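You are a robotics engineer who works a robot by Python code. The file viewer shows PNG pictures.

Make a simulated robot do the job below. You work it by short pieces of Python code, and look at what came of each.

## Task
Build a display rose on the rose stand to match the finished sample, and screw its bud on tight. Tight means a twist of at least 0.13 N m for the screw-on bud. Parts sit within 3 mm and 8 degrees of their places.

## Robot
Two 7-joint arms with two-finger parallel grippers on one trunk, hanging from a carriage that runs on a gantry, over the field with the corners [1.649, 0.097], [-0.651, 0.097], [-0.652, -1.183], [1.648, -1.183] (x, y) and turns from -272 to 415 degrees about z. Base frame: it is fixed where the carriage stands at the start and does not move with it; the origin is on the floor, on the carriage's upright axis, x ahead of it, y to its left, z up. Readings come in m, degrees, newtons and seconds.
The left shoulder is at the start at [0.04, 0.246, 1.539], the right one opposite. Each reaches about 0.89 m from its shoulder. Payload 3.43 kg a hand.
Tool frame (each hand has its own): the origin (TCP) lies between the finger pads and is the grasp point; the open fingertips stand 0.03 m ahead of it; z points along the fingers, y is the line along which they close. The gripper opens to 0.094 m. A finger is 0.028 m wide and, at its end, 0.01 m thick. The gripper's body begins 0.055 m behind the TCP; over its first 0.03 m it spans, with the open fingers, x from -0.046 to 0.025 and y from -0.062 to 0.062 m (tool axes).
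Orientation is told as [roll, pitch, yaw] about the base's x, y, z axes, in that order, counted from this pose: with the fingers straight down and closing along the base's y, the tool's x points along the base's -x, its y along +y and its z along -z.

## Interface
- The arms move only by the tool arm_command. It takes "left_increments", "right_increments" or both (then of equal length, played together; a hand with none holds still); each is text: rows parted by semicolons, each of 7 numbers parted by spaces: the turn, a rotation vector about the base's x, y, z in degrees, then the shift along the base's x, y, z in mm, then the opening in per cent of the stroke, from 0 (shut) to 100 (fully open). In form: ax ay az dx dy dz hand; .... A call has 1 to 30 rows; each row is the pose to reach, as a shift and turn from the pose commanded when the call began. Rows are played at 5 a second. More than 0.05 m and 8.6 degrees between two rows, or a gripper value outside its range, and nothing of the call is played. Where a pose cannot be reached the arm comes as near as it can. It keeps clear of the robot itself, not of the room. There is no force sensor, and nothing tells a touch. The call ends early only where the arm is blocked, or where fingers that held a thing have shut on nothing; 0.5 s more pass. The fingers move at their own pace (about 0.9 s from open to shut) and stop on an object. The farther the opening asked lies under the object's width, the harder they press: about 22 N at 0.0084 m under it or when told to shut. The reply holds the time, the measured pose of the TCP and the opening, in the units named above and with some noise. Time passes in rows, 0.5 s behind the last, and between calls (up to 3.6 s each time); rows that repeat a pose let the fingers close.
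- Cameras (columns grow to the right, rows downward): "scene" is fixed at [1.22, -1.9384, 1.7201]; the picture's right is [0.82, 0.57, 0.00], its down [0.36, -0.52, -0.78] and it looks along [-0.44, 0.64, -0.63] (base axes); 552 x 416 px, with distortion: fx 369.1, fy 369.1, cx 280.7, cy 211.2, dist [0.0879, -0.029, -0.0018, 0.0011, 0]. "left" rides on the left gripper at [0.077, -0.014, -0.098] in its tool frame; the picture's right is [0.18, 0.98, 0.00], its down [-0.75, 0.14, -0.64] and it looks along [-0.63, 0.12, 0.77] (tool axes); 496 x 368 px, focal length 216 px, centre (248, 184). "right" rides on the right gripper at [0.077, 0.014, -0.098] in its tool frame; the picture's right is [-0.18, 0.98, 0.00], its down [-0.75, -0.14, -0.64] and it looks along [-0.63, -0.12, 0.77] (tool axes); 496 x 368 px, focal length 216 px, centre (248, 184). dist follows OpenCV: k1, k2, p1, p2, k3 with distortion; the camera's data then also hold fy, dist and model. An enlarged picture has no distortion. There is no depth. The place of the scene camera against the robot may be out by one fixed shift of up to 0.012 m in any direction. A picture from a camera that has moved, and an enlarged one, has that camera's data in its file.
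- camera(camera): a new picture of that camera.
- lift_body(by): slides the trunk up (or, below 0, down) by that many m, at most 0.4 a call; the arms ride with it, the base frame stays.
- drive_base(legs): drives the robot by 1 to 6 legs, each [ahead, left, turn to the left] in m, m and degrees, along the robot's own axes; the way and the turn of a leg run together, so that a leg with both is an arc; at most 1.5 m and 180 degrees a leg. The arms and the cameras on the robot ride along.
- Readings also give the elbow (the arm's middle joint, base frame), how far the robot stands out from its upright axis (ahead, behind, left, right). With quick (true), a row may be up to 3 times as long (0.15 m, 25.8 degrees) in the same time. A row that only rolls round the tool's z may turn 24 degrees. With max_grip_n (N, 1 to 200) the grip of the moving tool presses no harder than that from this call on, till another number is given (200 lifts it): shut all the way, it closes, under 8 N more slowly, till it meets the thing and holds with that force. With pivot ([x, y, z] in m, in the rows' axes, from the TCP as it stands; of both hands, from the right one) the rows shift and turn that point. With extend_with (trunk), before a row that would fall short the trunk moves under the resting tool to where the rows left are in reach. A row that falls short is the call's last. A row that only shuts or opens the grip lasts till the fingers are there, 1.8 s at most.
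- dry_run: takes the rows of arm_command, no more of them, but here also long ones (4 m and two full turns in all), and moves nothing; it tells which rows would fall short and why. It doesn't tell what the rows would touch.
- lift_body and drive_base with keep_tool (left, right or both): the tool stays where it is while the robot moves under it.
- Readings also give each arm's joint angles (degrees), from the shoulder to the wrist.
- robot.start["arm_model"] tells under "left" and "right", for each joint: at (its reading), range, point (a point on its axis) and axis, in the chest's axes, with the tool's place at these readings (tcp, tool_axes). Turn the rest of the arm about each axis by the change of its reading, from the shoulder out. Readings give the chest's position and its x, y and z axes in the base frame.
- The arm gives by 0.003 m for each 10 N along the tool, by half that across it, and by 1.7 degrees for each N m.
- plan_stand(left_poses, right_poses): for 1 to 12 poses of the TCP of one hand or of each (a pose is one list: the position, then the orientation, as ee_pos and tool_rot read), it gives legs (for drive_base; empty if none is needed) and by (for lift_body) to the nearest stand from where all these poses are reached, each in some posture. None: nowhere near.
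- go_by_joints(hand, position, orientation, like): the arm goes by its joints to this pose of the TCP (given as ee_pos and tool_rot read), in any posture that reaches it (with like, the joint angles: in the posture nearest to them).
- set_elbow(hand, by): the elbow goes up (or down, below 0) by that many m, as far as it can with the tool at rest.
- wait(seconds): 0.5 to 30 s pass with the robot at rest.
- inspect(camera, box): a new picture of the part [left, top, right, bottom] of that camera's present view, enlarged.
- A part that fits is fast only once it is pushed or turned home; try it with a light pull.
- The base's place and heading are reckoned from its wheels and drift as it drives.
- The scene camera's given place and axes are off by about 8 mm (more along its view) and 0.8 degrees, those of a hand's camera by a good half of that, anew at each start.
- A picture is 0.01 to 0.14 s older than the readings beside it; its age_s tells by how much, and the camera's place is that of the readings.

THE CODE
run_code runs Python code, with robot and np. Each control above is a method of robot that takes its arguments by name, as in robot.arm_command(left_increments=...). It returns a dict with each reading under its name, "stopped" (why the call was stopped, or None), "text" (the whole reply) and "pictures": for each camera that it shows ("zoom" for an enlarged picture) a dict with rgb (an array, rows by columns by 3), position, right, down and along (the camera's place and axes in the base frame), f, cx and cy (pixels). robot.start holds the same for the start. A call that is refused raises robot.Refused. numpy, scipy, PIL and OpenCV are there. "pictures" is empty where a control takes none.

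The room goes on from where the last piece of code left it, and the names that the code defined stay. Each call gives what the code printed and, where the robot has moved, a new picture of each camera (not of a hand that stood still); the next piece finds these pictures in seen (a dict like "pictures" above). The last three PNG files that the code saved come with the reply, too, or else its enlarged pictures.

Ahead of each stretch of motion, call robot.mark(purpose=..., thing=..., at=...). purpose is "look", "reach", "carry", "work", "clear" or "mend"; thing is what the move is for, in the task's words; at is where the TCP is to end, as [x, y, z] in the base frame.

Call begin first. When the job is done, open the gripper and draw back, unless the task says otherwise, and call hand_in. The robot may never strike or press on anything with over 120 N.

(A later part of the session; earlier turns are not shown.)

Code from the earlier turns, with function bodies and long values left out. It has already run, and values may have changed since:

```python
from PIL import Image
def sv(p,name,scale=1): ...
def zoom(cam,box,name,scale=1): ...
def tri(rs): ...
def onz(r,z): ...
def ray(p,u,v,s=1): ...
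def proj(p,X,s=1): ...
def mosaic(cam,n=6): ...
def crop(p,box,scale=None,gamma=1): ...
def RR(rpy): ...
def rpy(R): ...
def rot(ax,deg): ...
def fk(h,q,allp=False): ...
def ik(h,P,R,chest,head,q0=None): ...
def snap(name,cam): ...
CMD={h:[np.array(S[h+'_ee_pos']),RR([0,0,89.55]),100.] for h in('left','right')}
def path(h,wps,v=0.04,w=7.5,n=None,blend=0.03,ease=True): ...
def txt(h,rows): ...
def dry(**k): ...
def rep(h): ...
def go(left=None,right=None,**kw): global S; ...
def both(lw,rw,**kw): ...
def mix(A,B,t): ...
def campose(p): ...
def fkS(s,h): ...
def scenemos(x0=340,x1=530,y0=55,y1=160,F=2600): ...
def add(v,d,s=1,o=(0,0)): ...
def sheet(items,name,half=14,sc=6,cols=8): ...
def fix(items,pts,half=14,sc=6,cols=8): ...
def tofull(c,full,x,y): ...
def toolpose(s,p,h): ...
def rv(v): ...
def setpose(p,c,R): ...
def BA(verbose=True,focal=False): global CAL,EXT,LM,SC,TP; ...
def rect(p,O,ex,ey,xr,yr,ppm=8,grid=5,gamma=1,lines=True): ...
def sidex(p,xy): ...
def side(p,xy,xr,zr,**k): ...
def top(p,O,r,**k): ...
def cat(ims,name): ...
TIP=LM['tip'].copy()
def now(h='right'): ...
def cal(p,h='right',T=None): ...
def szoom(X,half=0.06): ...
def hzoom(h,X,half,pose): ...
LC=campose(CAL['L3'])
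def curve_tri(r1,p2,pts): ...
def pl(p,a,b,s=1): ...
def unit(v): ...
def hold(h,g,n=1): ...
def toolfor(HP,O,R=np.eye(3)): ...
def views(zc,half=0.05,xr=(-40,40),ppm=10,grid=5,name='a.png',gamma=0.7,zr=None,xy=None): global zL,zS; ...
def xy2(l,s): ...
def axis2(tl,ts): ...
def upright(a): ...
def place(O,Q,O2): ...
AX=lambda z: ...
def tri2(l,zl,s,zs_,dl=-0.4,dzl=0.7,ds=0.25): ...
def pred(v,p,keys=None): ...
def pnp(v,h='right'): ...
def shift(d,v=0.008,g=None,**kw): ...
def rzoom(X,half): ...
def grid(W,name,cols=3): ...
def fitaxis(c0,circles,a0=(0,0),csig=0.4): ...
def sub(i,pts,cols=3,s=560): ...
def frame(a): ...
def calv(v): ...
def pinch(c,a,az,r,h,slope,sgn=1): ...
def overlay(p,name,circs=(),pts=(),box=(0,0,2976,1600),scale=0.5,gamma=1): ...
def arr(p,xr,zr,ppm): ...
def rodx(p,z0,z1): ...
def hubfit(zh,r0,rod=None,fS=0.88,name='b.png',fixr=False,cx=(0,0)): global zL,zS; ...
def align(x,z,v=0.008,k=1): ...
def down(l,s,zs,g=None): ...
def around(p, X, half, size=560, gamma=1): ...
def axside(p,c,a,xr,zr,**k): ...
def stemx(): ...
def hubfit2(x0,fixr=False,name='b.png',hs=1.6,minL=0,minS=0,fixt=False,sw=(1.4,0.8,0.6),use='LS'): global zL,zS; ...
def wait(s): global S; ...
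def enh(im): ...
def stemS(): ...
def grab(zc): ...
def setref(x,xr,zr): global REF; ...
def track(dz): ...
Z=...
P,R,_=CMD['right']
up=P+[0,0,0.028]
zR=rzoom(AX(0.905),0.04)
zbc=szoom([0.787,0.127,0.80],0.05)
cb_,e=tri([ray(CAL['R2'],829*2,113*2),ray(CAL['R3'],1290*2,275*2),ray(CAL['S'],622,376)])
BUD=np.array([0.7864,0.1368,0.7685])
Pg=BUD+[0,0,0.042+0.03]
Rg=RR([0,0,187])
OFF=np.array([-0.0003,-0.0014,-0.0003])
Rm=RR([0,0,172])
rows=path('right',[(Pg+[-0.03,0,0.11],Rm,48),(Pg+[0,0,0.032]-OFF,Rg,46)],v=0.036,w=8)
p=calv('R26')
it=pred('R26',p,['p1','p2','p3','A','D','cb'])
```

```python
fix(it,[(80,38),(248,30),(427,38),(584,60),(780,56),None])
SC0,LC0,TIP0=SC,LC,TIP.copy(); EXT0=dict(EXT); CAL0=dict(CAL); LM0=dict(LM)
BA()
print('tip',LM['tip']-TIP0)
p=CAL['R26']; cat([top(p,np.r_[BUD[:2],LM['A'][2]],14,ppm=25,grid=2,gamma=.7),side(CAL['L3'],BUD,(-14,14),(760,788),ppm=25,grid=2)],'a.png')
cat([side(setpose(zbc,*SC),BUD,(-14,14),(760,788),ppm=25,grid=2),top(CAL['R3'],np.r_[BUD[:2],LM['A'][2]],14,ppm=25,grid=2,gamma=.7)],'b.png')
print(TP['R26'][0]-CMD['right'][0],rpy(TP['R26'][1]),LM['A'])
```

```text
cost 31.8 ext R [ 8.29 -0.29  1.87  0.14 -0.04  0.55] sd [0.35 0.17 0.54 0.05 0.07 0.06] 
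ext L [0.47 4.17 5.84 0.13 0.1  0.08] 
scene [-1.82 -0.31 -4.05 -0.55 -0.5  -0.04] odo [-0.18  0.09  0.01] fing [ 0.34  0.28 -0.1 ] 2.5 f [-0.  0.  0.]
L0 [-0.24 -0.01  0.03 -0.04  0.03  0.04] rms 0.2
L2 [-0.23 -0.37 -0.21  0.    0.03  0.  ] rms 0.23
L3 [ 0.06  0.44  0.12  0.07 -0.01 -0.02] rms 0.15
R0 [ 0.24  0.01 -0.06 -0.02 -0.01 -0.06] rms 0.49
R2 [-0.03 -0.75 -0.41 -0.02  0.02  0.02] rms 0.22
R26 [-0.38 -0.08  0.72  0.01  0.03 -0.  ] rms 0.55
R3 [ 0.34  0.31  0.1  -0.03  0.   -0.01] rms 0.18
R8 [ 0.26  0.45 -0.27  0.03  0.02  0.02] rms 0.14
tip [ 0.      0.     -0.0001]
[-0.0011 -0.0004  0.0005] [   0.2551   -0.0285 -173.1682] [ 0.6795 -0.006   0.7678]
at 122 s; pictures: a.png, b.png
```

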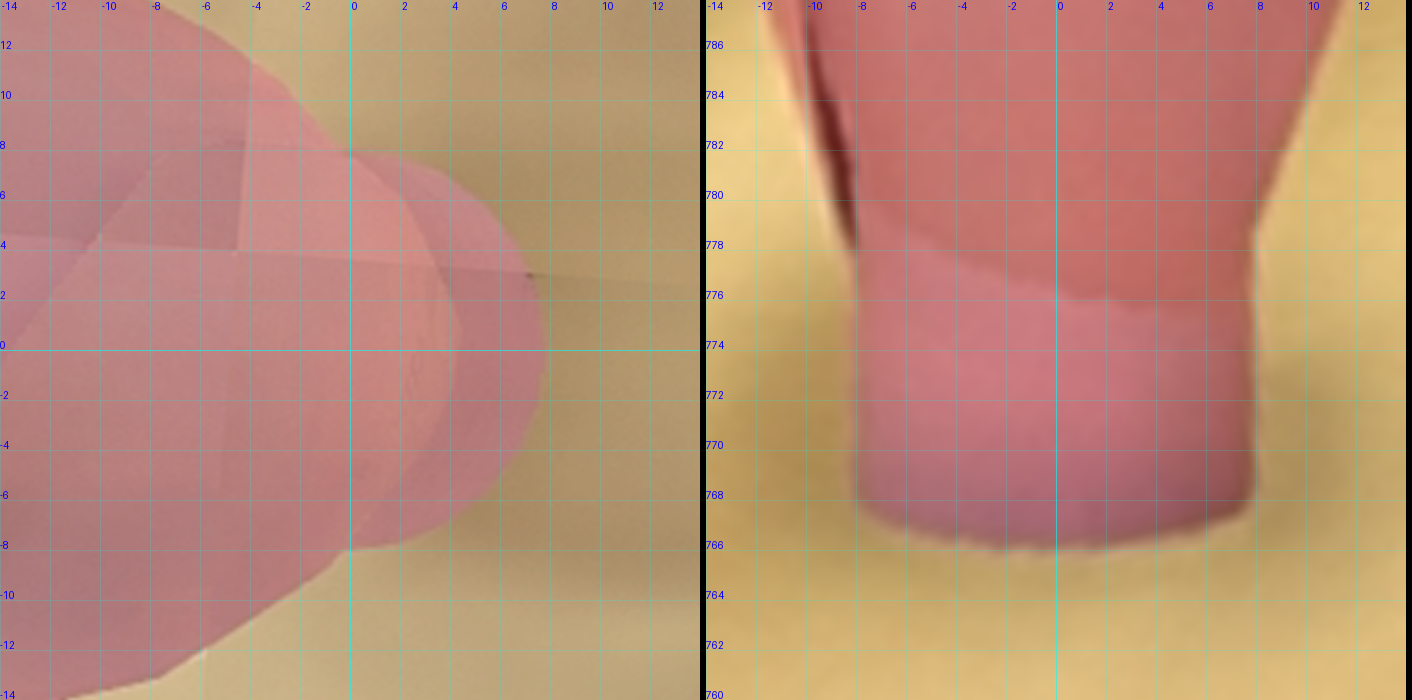

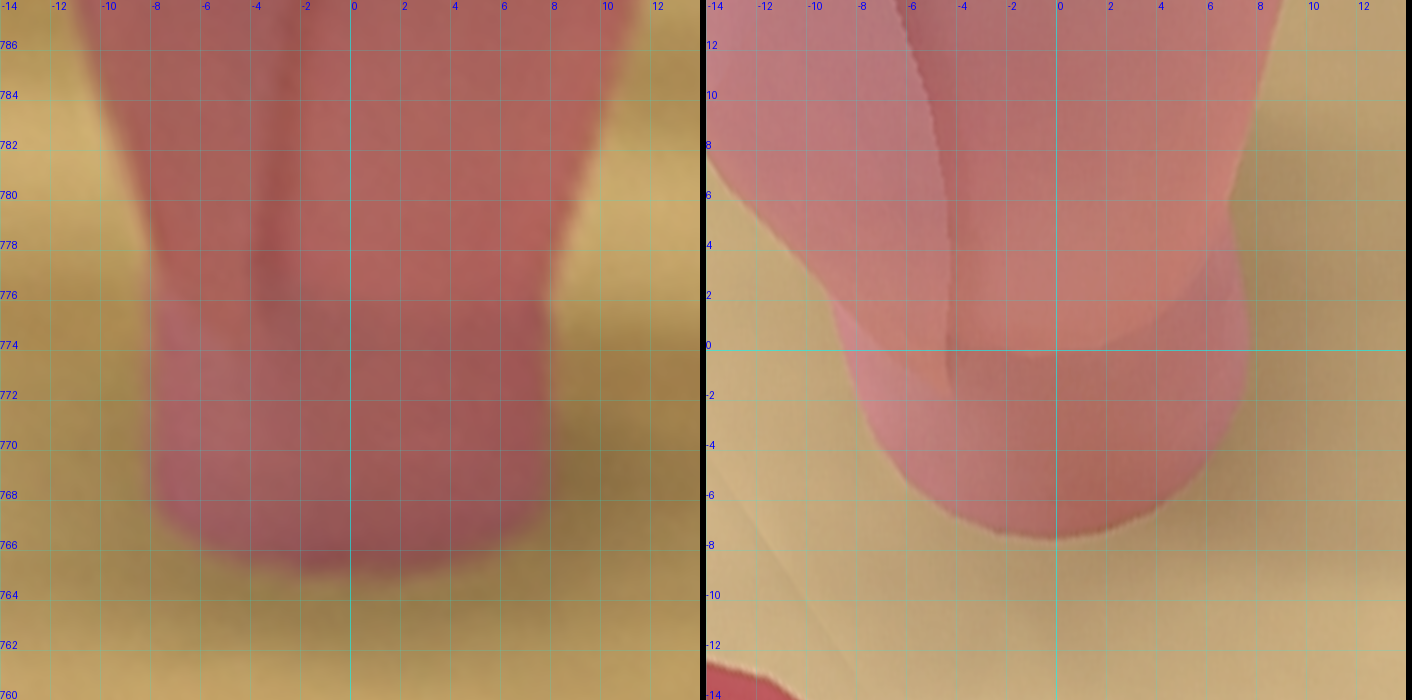

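```python
SC=SC0
BUD=np.array([0.7862,0.1369,0.768]); Pg=BUD+[0,0,0.072]; OFF=np.array([-0.0011,-0.0004,0.0005])
rows=path('right',[(Pg-OFF,Rg,42)],v=0.014)
go(right=rows); wait(0.5)
def toolview(p): return setpose(p,*EXT['right'])
def budtool(name,zb=0.072):
    p=hzoom('right',[0,0,0.05],0.035,EXT['right']); im=rect(p,[0,0,zb],[0,1,0],[1,0,0],(-14,14),(-14,14),ppm=22,grid=2,gamma=.7)
    cat([im,Image.fromarray(p['rgb']).resize((830,616),Image.LANCZOS)],name); return p
budtool('a.png'); print((now()[0]-Pg)*1000)
```

```text
t 124.0 stopped None {"right joints allow a turn about the tool's z of": [190.0, -220.0]} chest [0.5453, -0.1899, 1.5384]
right pos [0.7874, 0.1347, 0.8412] rot [0.2, 0.0, -173.2] w 0.0407 | err mm [ 0.1 -2.6  1.7] deg [-0.2  -0.02 -0.2 ] q [4.0, 27.1, -35.6, 73.4, -42.5, -52.5, -23.9]
[ 1.2523 -1.5497  0.7419]
at 125 s; pictures: scene, right, a.png
```

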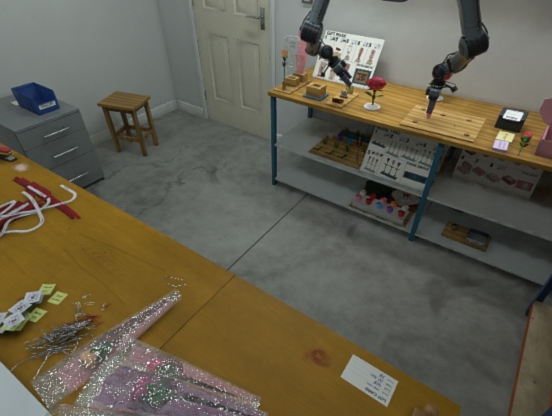

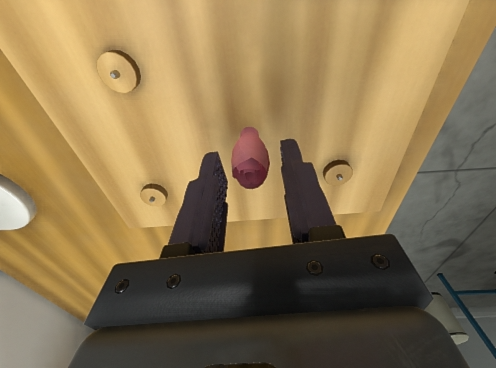

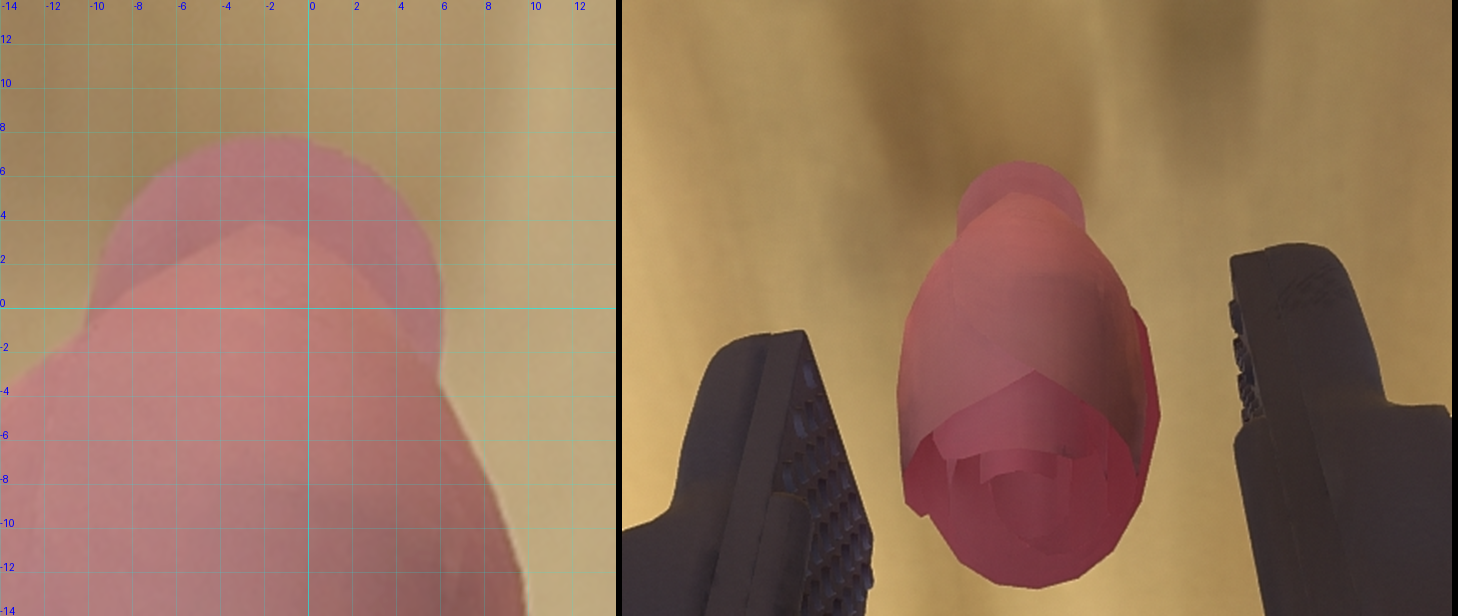

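```python
P,R,g=CMD['right']; P2=P+R@[-0.0003,-0.0016,0.0005]
go(right=[(P2,R,38),(P2,R,0)],max_grip_n=14)
budtool('a.png'); print((now()[0]-Pg)*1000)
z=szoom(BUD+[0,0,0.03],0.05); cat([side(z,BUD,(-30,30),(760,835),ppm=8),side(hzoom('left',BUD+[0,0,0.03],0.05,LC),BUD,(-30,30),(760,835),ppm=8)],'b.png')
```

```text
t 126.0 stopped None {"right joints allow a turn about the tool's z of": [190.0, -220.0]} chest [0.5452, -0.1898, 1.5384]
right pos [0.7879, 0.1366, 0.8399] rot [-0.1, -0.2, -173.3] w 0.0258 | err mm [ 1.1 -2.3  0.9] deg [ 0.08  0.21 -0.3 ] q [4.1, 27.1, -35.8, 73.2, -42.1, -51.9, -24.2]
[ 1.2188  0.3114 -0.007 ]
at 126 s; pictures: scene, right, a.png, b.png
```

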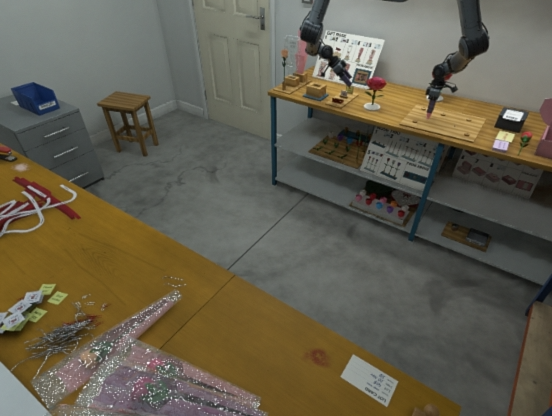

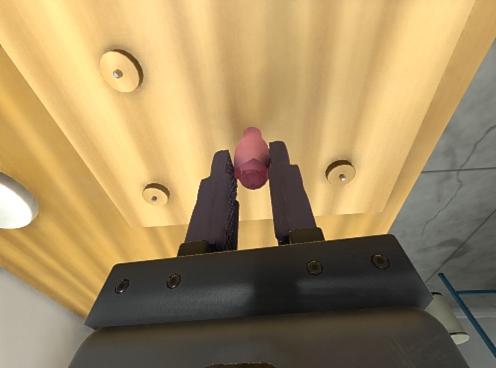

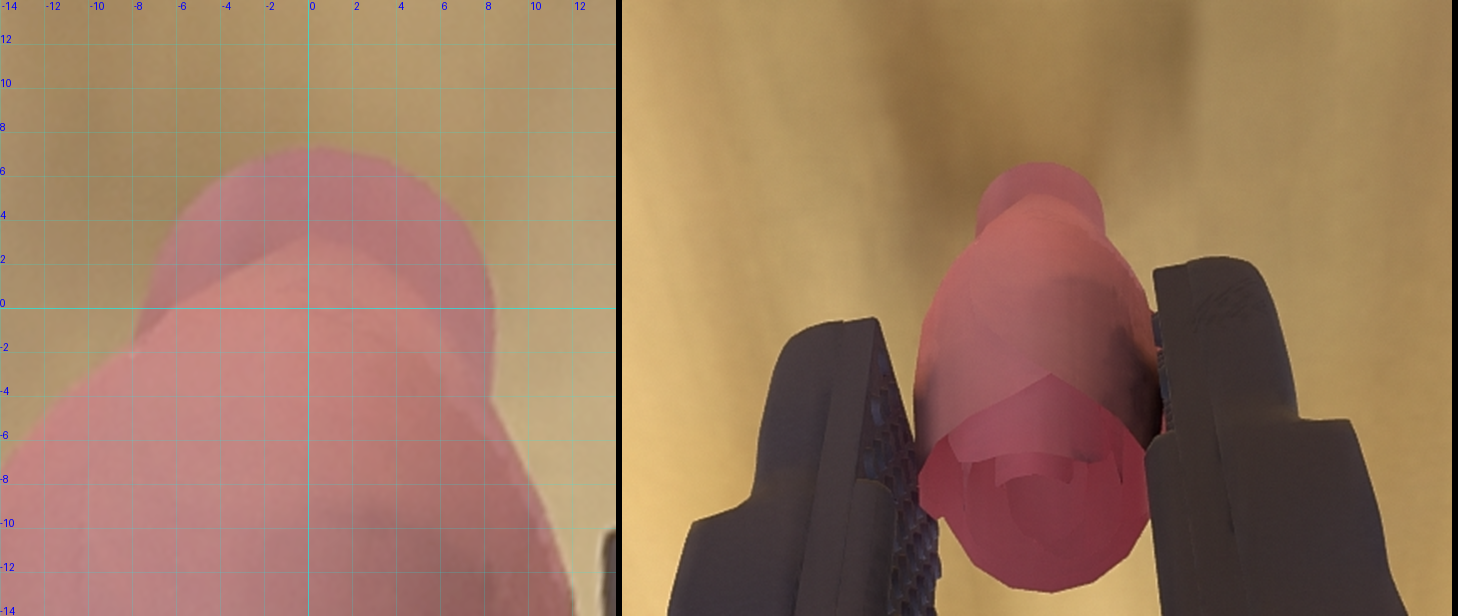

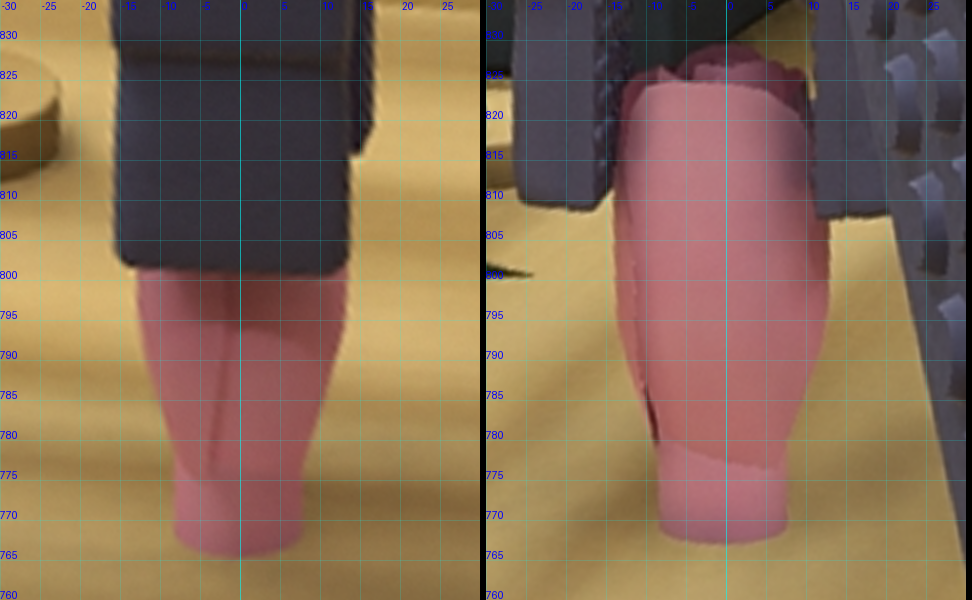

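```python
BT=np.array([-0.0007,0.0004,0.072]); YAW=305.; Rf=RR([0,0,YAW]); Pf=AX(0.940)-Rf@BT
OFF=np.array([-0.0003,-0.0016,-0.0005]); P=CMD['right'][0]
rows=path('right',[(P+[0,0,0.07],RR([0,0,195]),None),(Pf+[0.09,0.008,0.014],RR([0,0,283]),None),(Pf+[0.01,0.001,0.012],Rf,None),(Pf-OFF,Rf,None)],v=0.034,w=8,blend=0.018)
for P_,R_,g in rows[::2]: print((P_+R_@BT).round(3))
r=dry(right=rows)
if 'every row' in r['text']:
    robot.mark(purpose='carry',thing='bud',at=(Pf-[0,0,0.036]).tolist())
    go(right=rows); wait(0.7)
    views(0.95,0.045,(-50,50),7,10,'a.png')
    budtool('c.png')
    x=hubfit2([0,0,940,0,0,8],sw=(2.5,1.4,0.8,0.6),minL=936,hs=8)
```

```text
[0.786 0.138 0.781]
[0.782 0.138 0.837]
[0.742 0.135 0.859]
[0.7   0.132 0.881]
[0.658 0.129 0.902]
[0.616 0.126 0.923]
[0.574 0.123 0.944]
[0.524 0.119 0.953]
[0.473 0.115 0.949]
every row is in reach
t 130.1 stopped None {"right joints allow a turn about the tool's z of": [220.0, -150.0]} chest [0.5437, -0.191, 1.5387]
right pos [0.4637, 0.1152, 1.0119] rot [0.1, 0.2, -55.2] w 0.0258 | err mm [ 0.1 -0.6 -0.6] deg [ 0.22  0.03 -0.2 ] q [59.8, -4.7, -105.5, 79.7, -71.9, -27.5, -41.2]
stem -0.52 | offL -1.03 offS 0.33 z 939.84 tiltL 0.1 tiltS -1.1 r 8.01 dzS 0.32 med res 0.019
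at 131 s; pictures: scene, right, a.png, c.png, b.png
```

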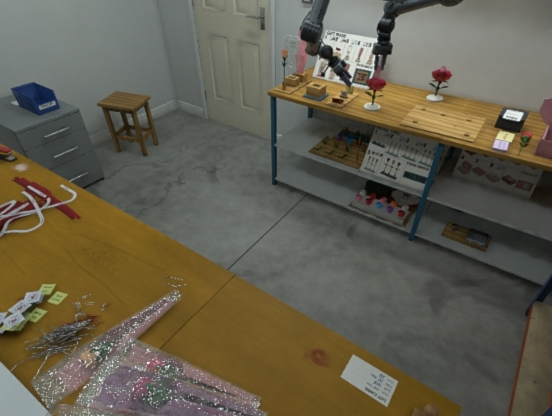

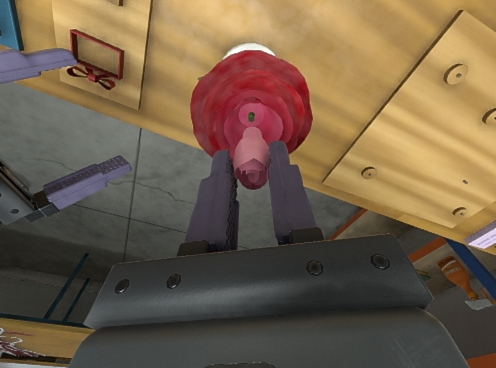

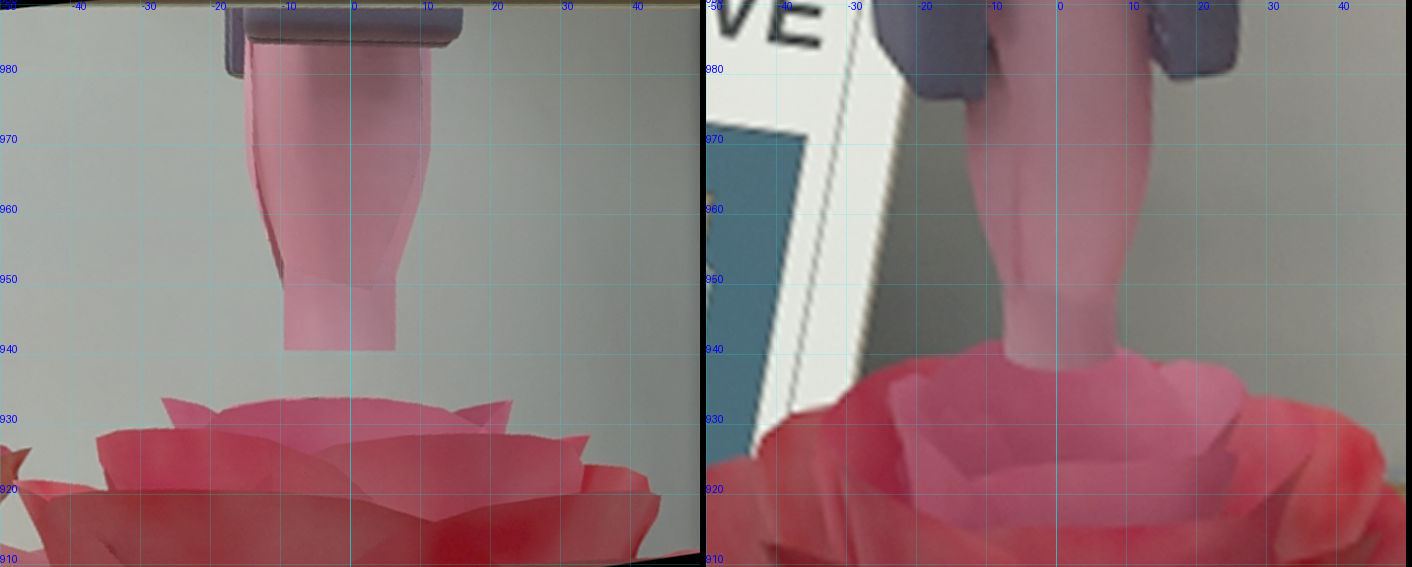

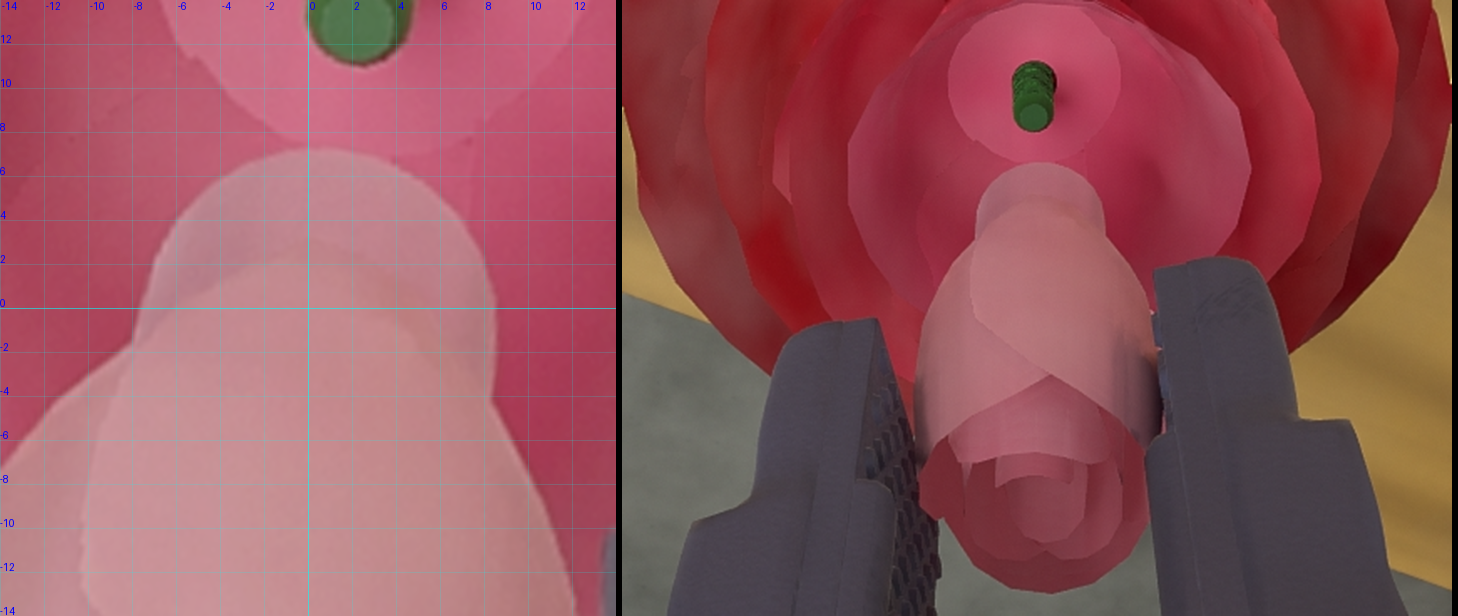

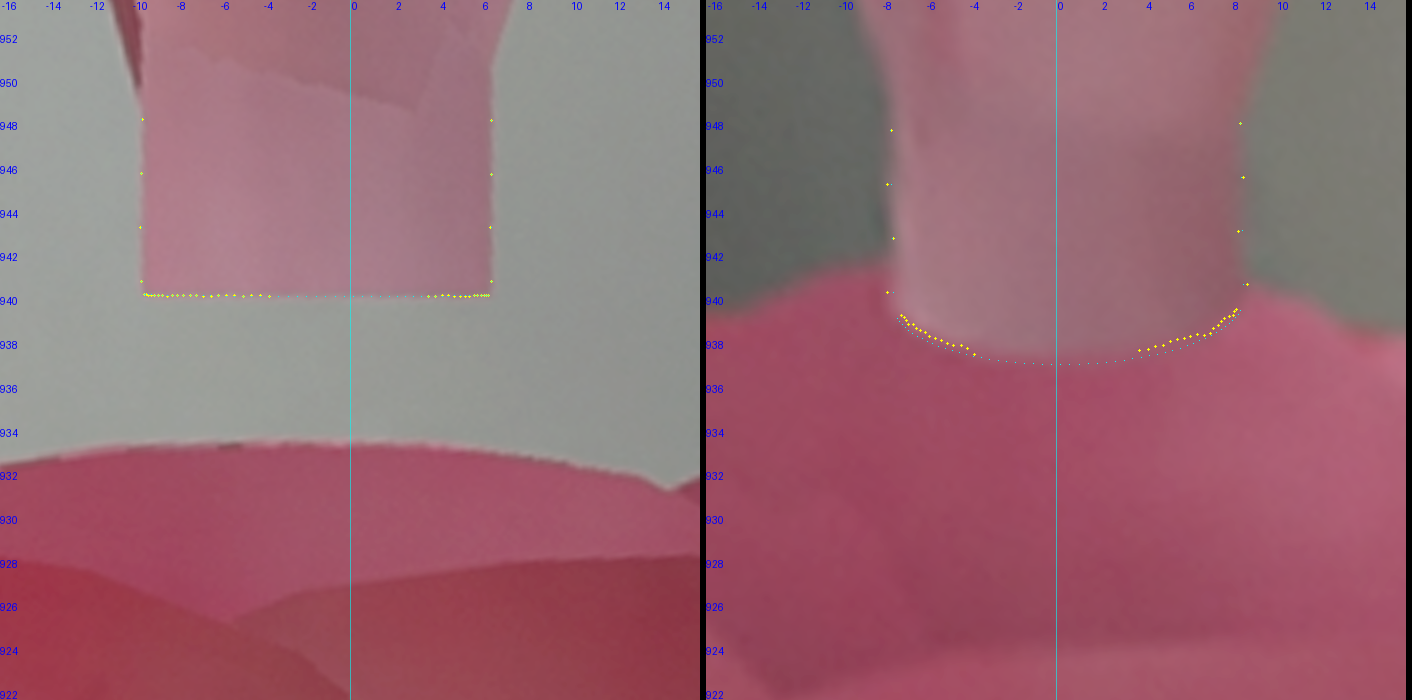

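```python
setref(x,(-30,30),(970,988))
down(1.03,-0.33,(2.5,8,16,24,29.5,32)); wait(0.6)
x=track(-32)
views(0.95,0.03,(-35,35),10,5,'a.png'); budtool('c.png');
```

```text
t 133.0 stopped None {"right joints allow a turn about the tool's z of": [360.0, -150.0]} chest [0.5436, -0.191, 1.5387]
right pos [0.462, 0.1151, 0.9805] rot [0.0, 0.2, -55.3] w 0.0258 | err mm [-1.7  0.4  0. ] deg [ 0.16  0.11 -0.3 ] q [57.3, -5.7, -107.8, 74.8, -67.4, -27.8, -45.2]
track offL 0.11 offS -0.97 z 907.74 [[1.1, -32.1, 0.82], [-1.3, -31.0, 0.42]]
at 134 s; pictures: scene, right, a.png, c.png
```

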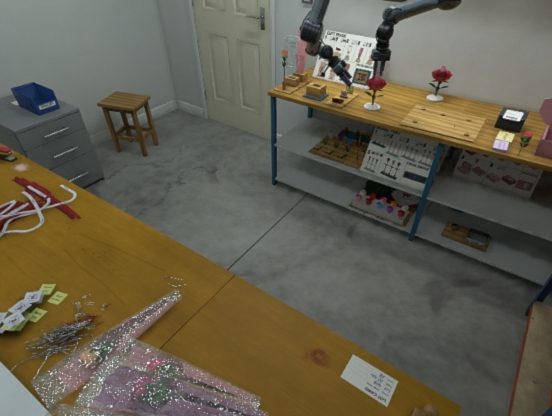

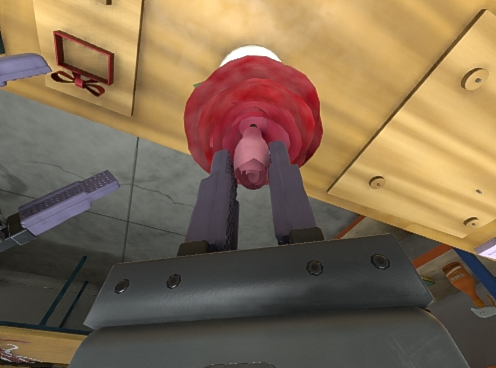

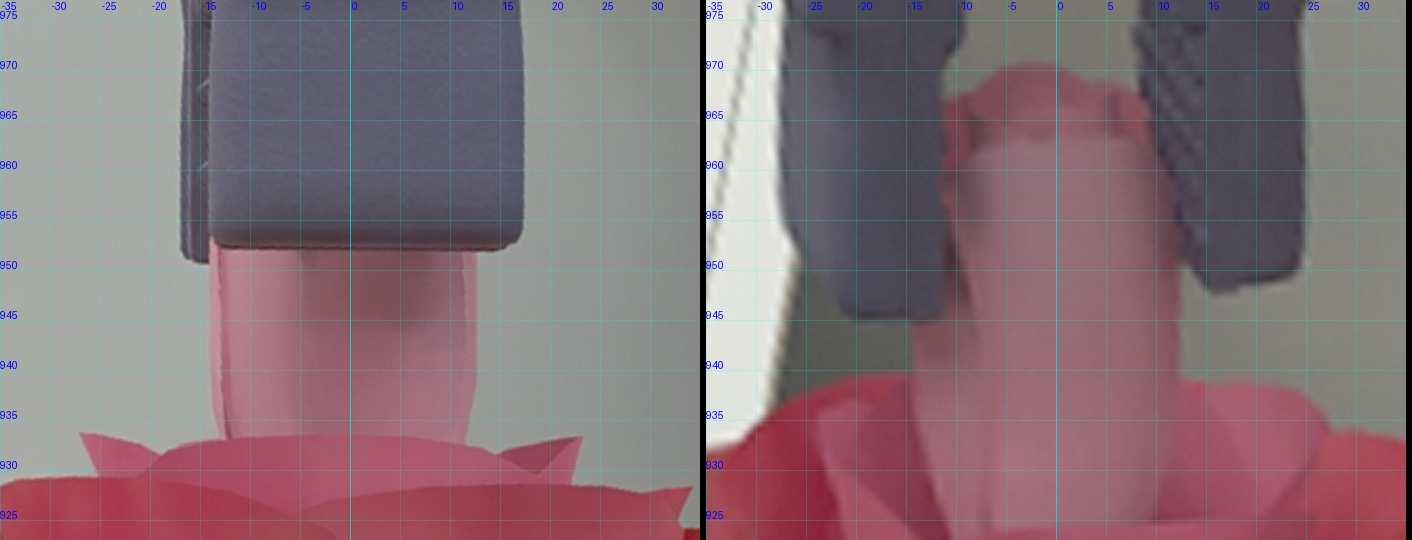

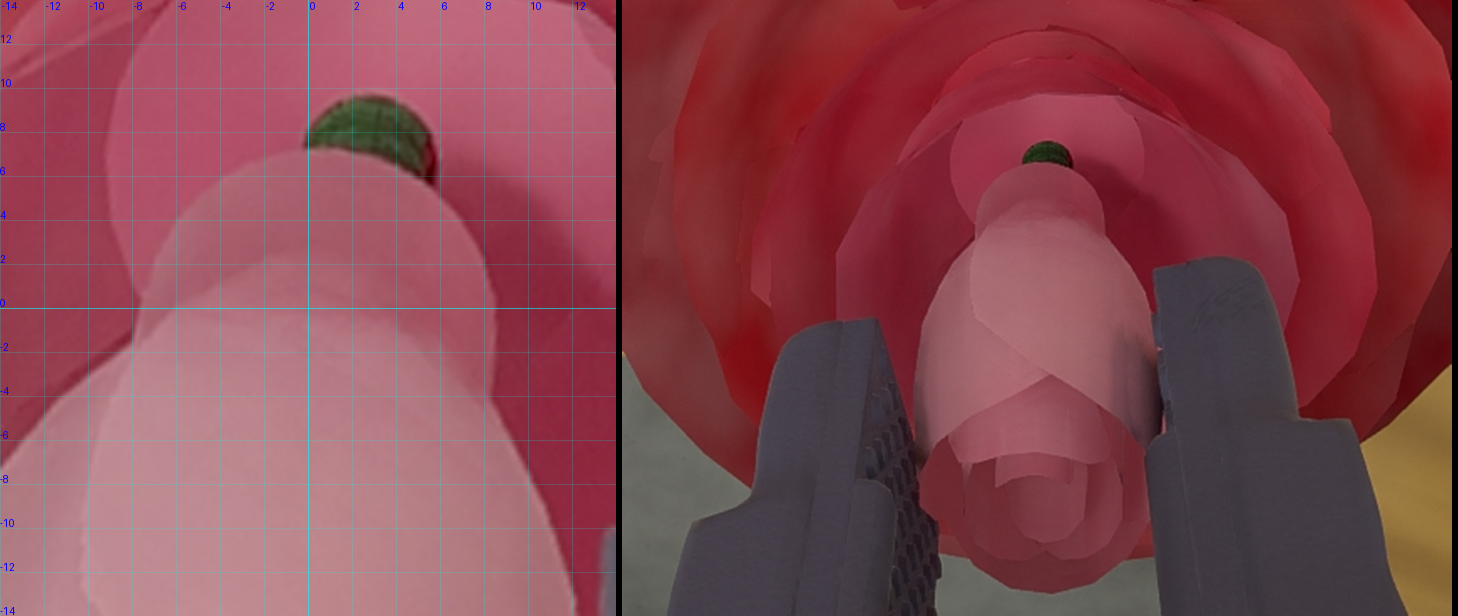

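```python
x[2]=908.1; setref(x,(-30,30),(942,972))
down(-0.1,0.95,(0.4,1.5,3,4.5,5.5)); wait(0.6)
x=track(-5.5)
views(0.95,0.03,(-35,35),10,5,'a.png'); budtool('c.png');
```

```text
t 134.9 stopped None {"right joints allow a turn about the tool's z of": [360.0, -150.0]} chest [0.5437, -0.191, 1.5387]
right pos [0.4642, 0.113, 0.9739] rot [0.0, 0.2, -55.3] w 0.0258 | err mm [-0.3 -2.2 -1.1] deg [ 0.16  0.11 -0.3 ] q [56.9, -5.6, -108.3, 74.2, -66.6, -27.9, -45.9]
track offL 1.07 offS 0.63 z 902.30 [[1.0, -5.8, 0.92], [1.6, -5.7, 0.68]]
at 136 s; pictures: scene, right, a.png, c.png
```

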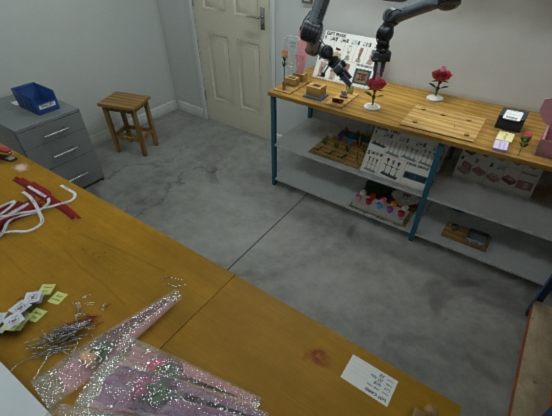

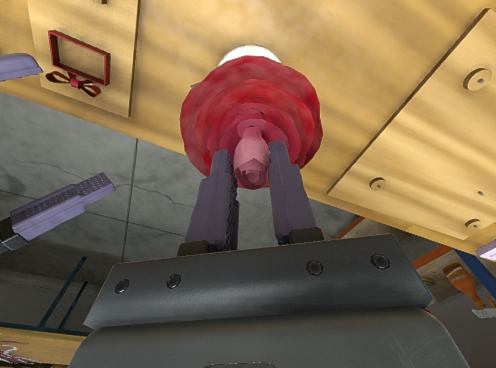

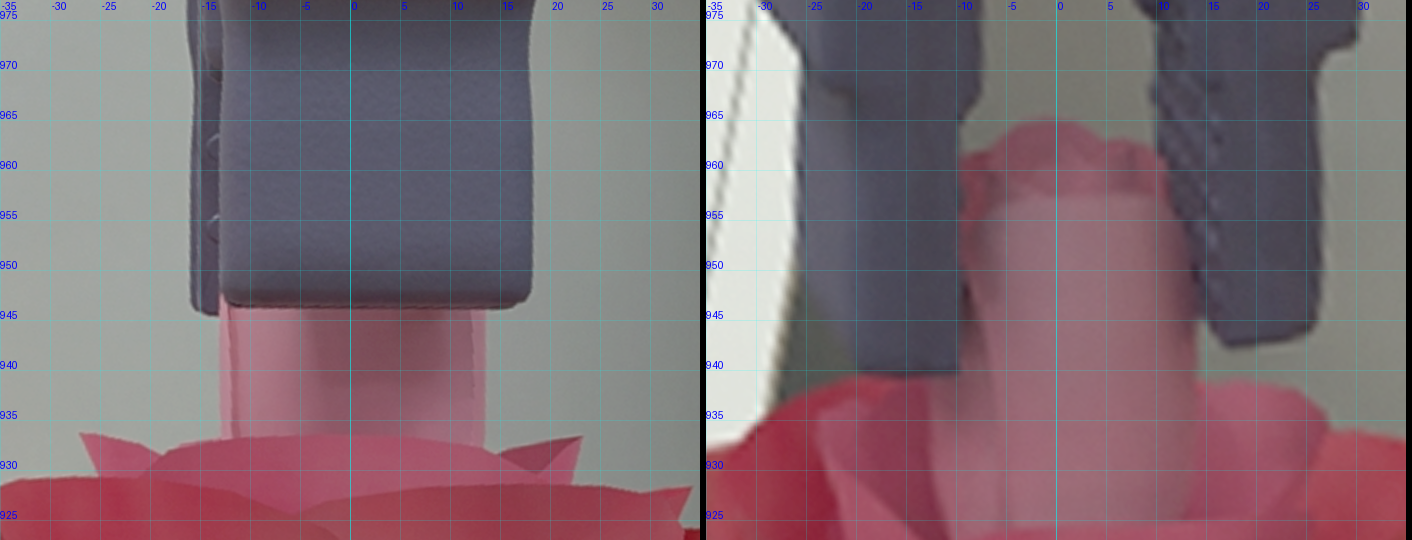

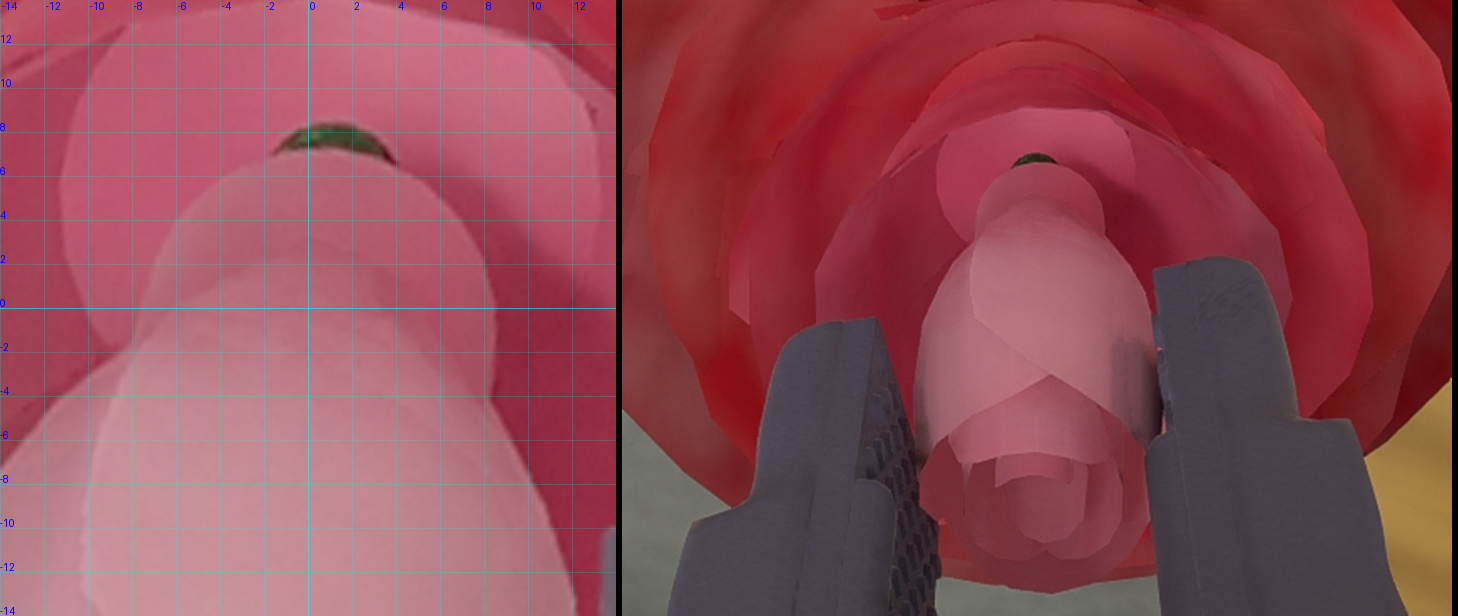

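```python
down(-0.8,-0.45,(0.6,1.6,2.6)); wait(0.6)
x=track(-8.2)
budtool('c.png');
```

```text
t 136.4 stopped None {"right joints allow a turn about the tool's z of": [360.0, -150.0]} chest [0.5436, -0.191, 1.5387]
right pos [0.4629, 0.1139, 0.9745] rot [0.0, 0.2, -55.3] w 0.0258 | err mm [-0.9 -1.8  2.1] deg [ 0.16  0.11 -0.3 ] q [56.8, -5.9, -108.4, 73.5, -66.3, -27.7, -46.3]
track offL -0.03 offS 0.13 z 900.20 [[-0.1, -7.9, 0.91], [1.1, -7.4, 0.67]]
at 137 s; pictures: scene, c.png
```

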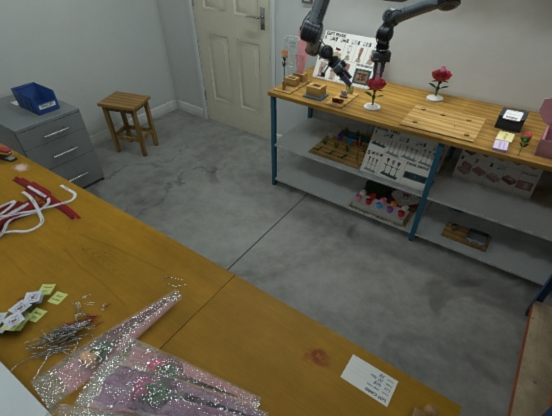

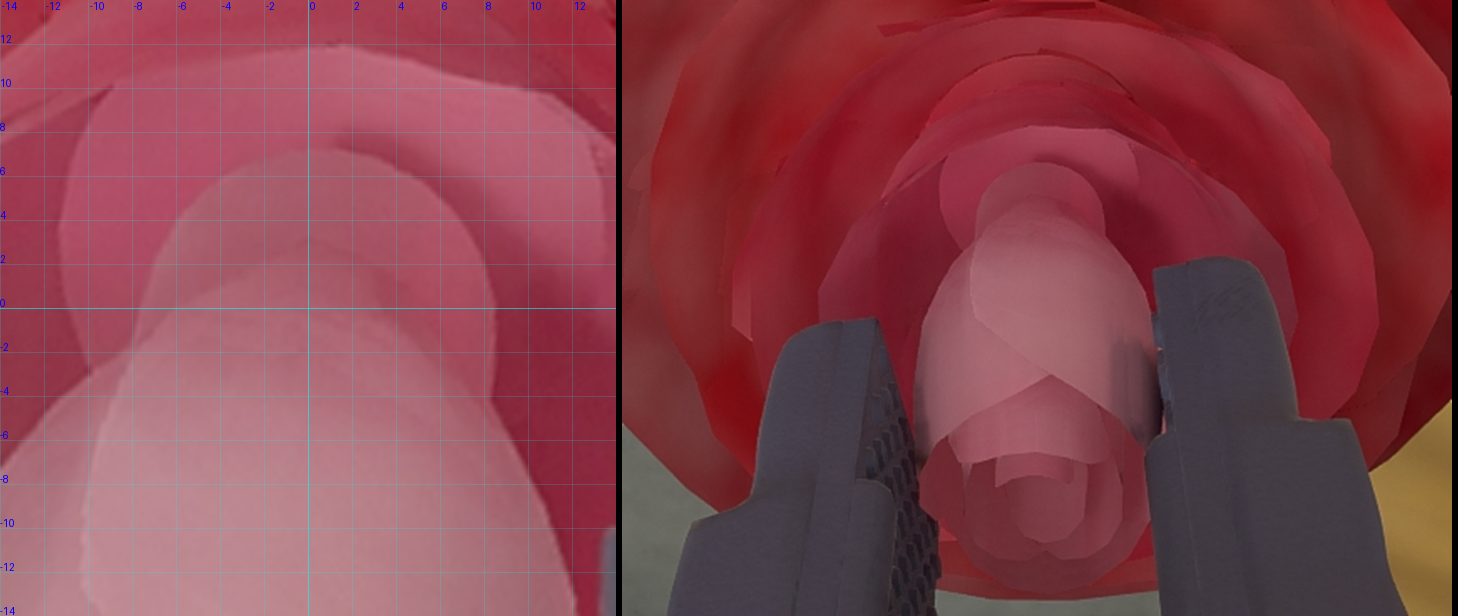

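```python
down(0,0,(1,2)); wait(0.6)
x=track(-9.5)
budtool('c.png');
```

```text
t 137.6 stopped None {"right joints allow a turn about the tool's z of": [360.0, -150.0]} chest [0.5438, -0.191, 1.5387]
right pos [0.4637, 0.1147, 0.9719] rot [0.0, 0.2, -55.2] w 0.0258 | err mm [-0.1 -1.   1.5] deg [ 0.16  0.11 -0.2 ] q [56.6, -5.8, -108.6, 73.2, -65.9, -27.7, -46.7]
track offL -0.15 offS 0.63 z 897.80 [[-0.3, -10.3, 0.77], [1.6, -9.7, 0.66]]
at 138 s; pictures: scene, c.png
```

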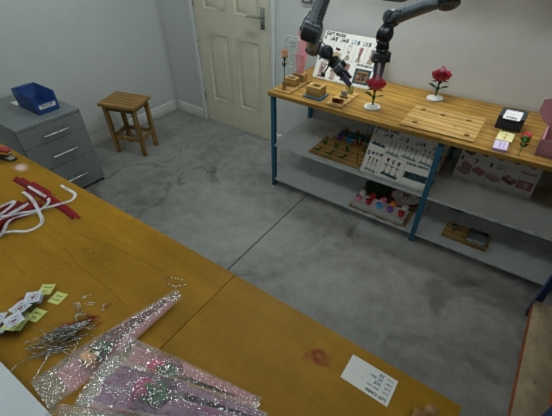

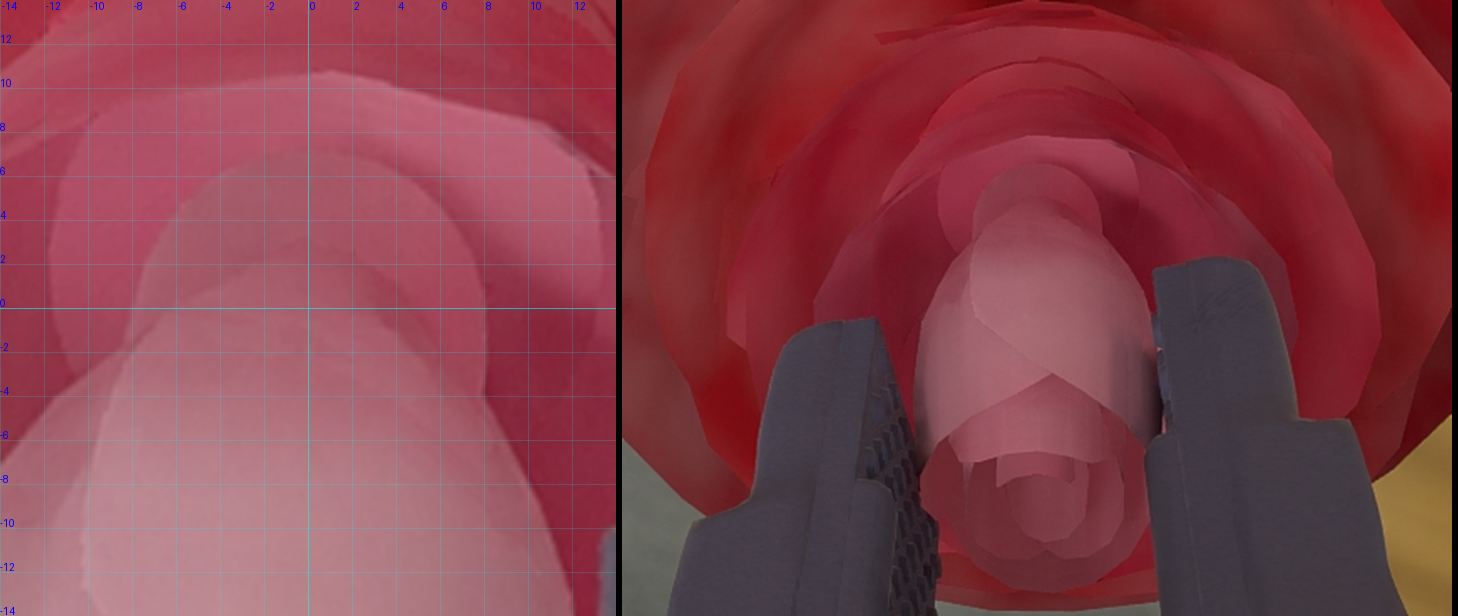

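```python
BT=np.array([-0.0007,0.0002,0.0])
def screw(deg,dz,step=15,g=None,dxy=(0,0),ease=True):
    P,R,g0=CMD['right']; c=P+R@BT; n=max(1,int(np.ceil(abs(deg)/step))+(1 if ease and abs(deg)>step else 0))
    sp=np.ones(n)
    if ease and n>2: sp[0]=sp[-1]=0.5
    rows=[]
    for t in np.cumsum(sp)/sp.sum():
        Rn=rot('z',-deg*t)@R; rows.append((c+xy2(*dxy)/1000*min(1,3*t)+[0,0,dz*t/1000]-Rn@BT,Rn,g0 if g is None else g))
    return rows
def status():
    views(0.945,0.025,(-35,35),10,5,'a.png'); views(0.85,0.07,(-70,70),5,10,'b.png'); budtool('c.png')
    print('cmd z',CMD['right'][0][2].round(4),'now',((now()[0]-CMD['right'][0])*1000).round(1),'stem',round(stemx(),2),round(stemS(),2))
views(0.85,0.07,(-70,70),5,10,'ref_low.png')
robot.mark(purpose='work',thing='screw-on bud',at=(CMD['right'][0]-[0,0,0.0035]).tolist())
go(right=screw(90,-0.8,dxy=(0.1,-0.4))); wait(0.5); status()
```

```text
t 140.0 stopped None {"right joints allow a turn about the tool's z of": [280.0, -240.0]} chest [0.5439, -0.1911, 1.5388]
right pos [0.4648, 0.1141, 0.9705] rot [0.2, 0.2, -145.3] w 0.0258 | err mm [ 0.3 -1.5  0.9] deg [-0.05 -0.28 -0.3 ] q [42.5, -2.7, -87.3, 69.9, -74.6, -45.7, 29.7]
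cmd z 0.9696 now [-0.7 -2.7  0.9] stem 0.28 -0.38
at 140 s; pictures: scene, right, a.png, b.png, c.png
```

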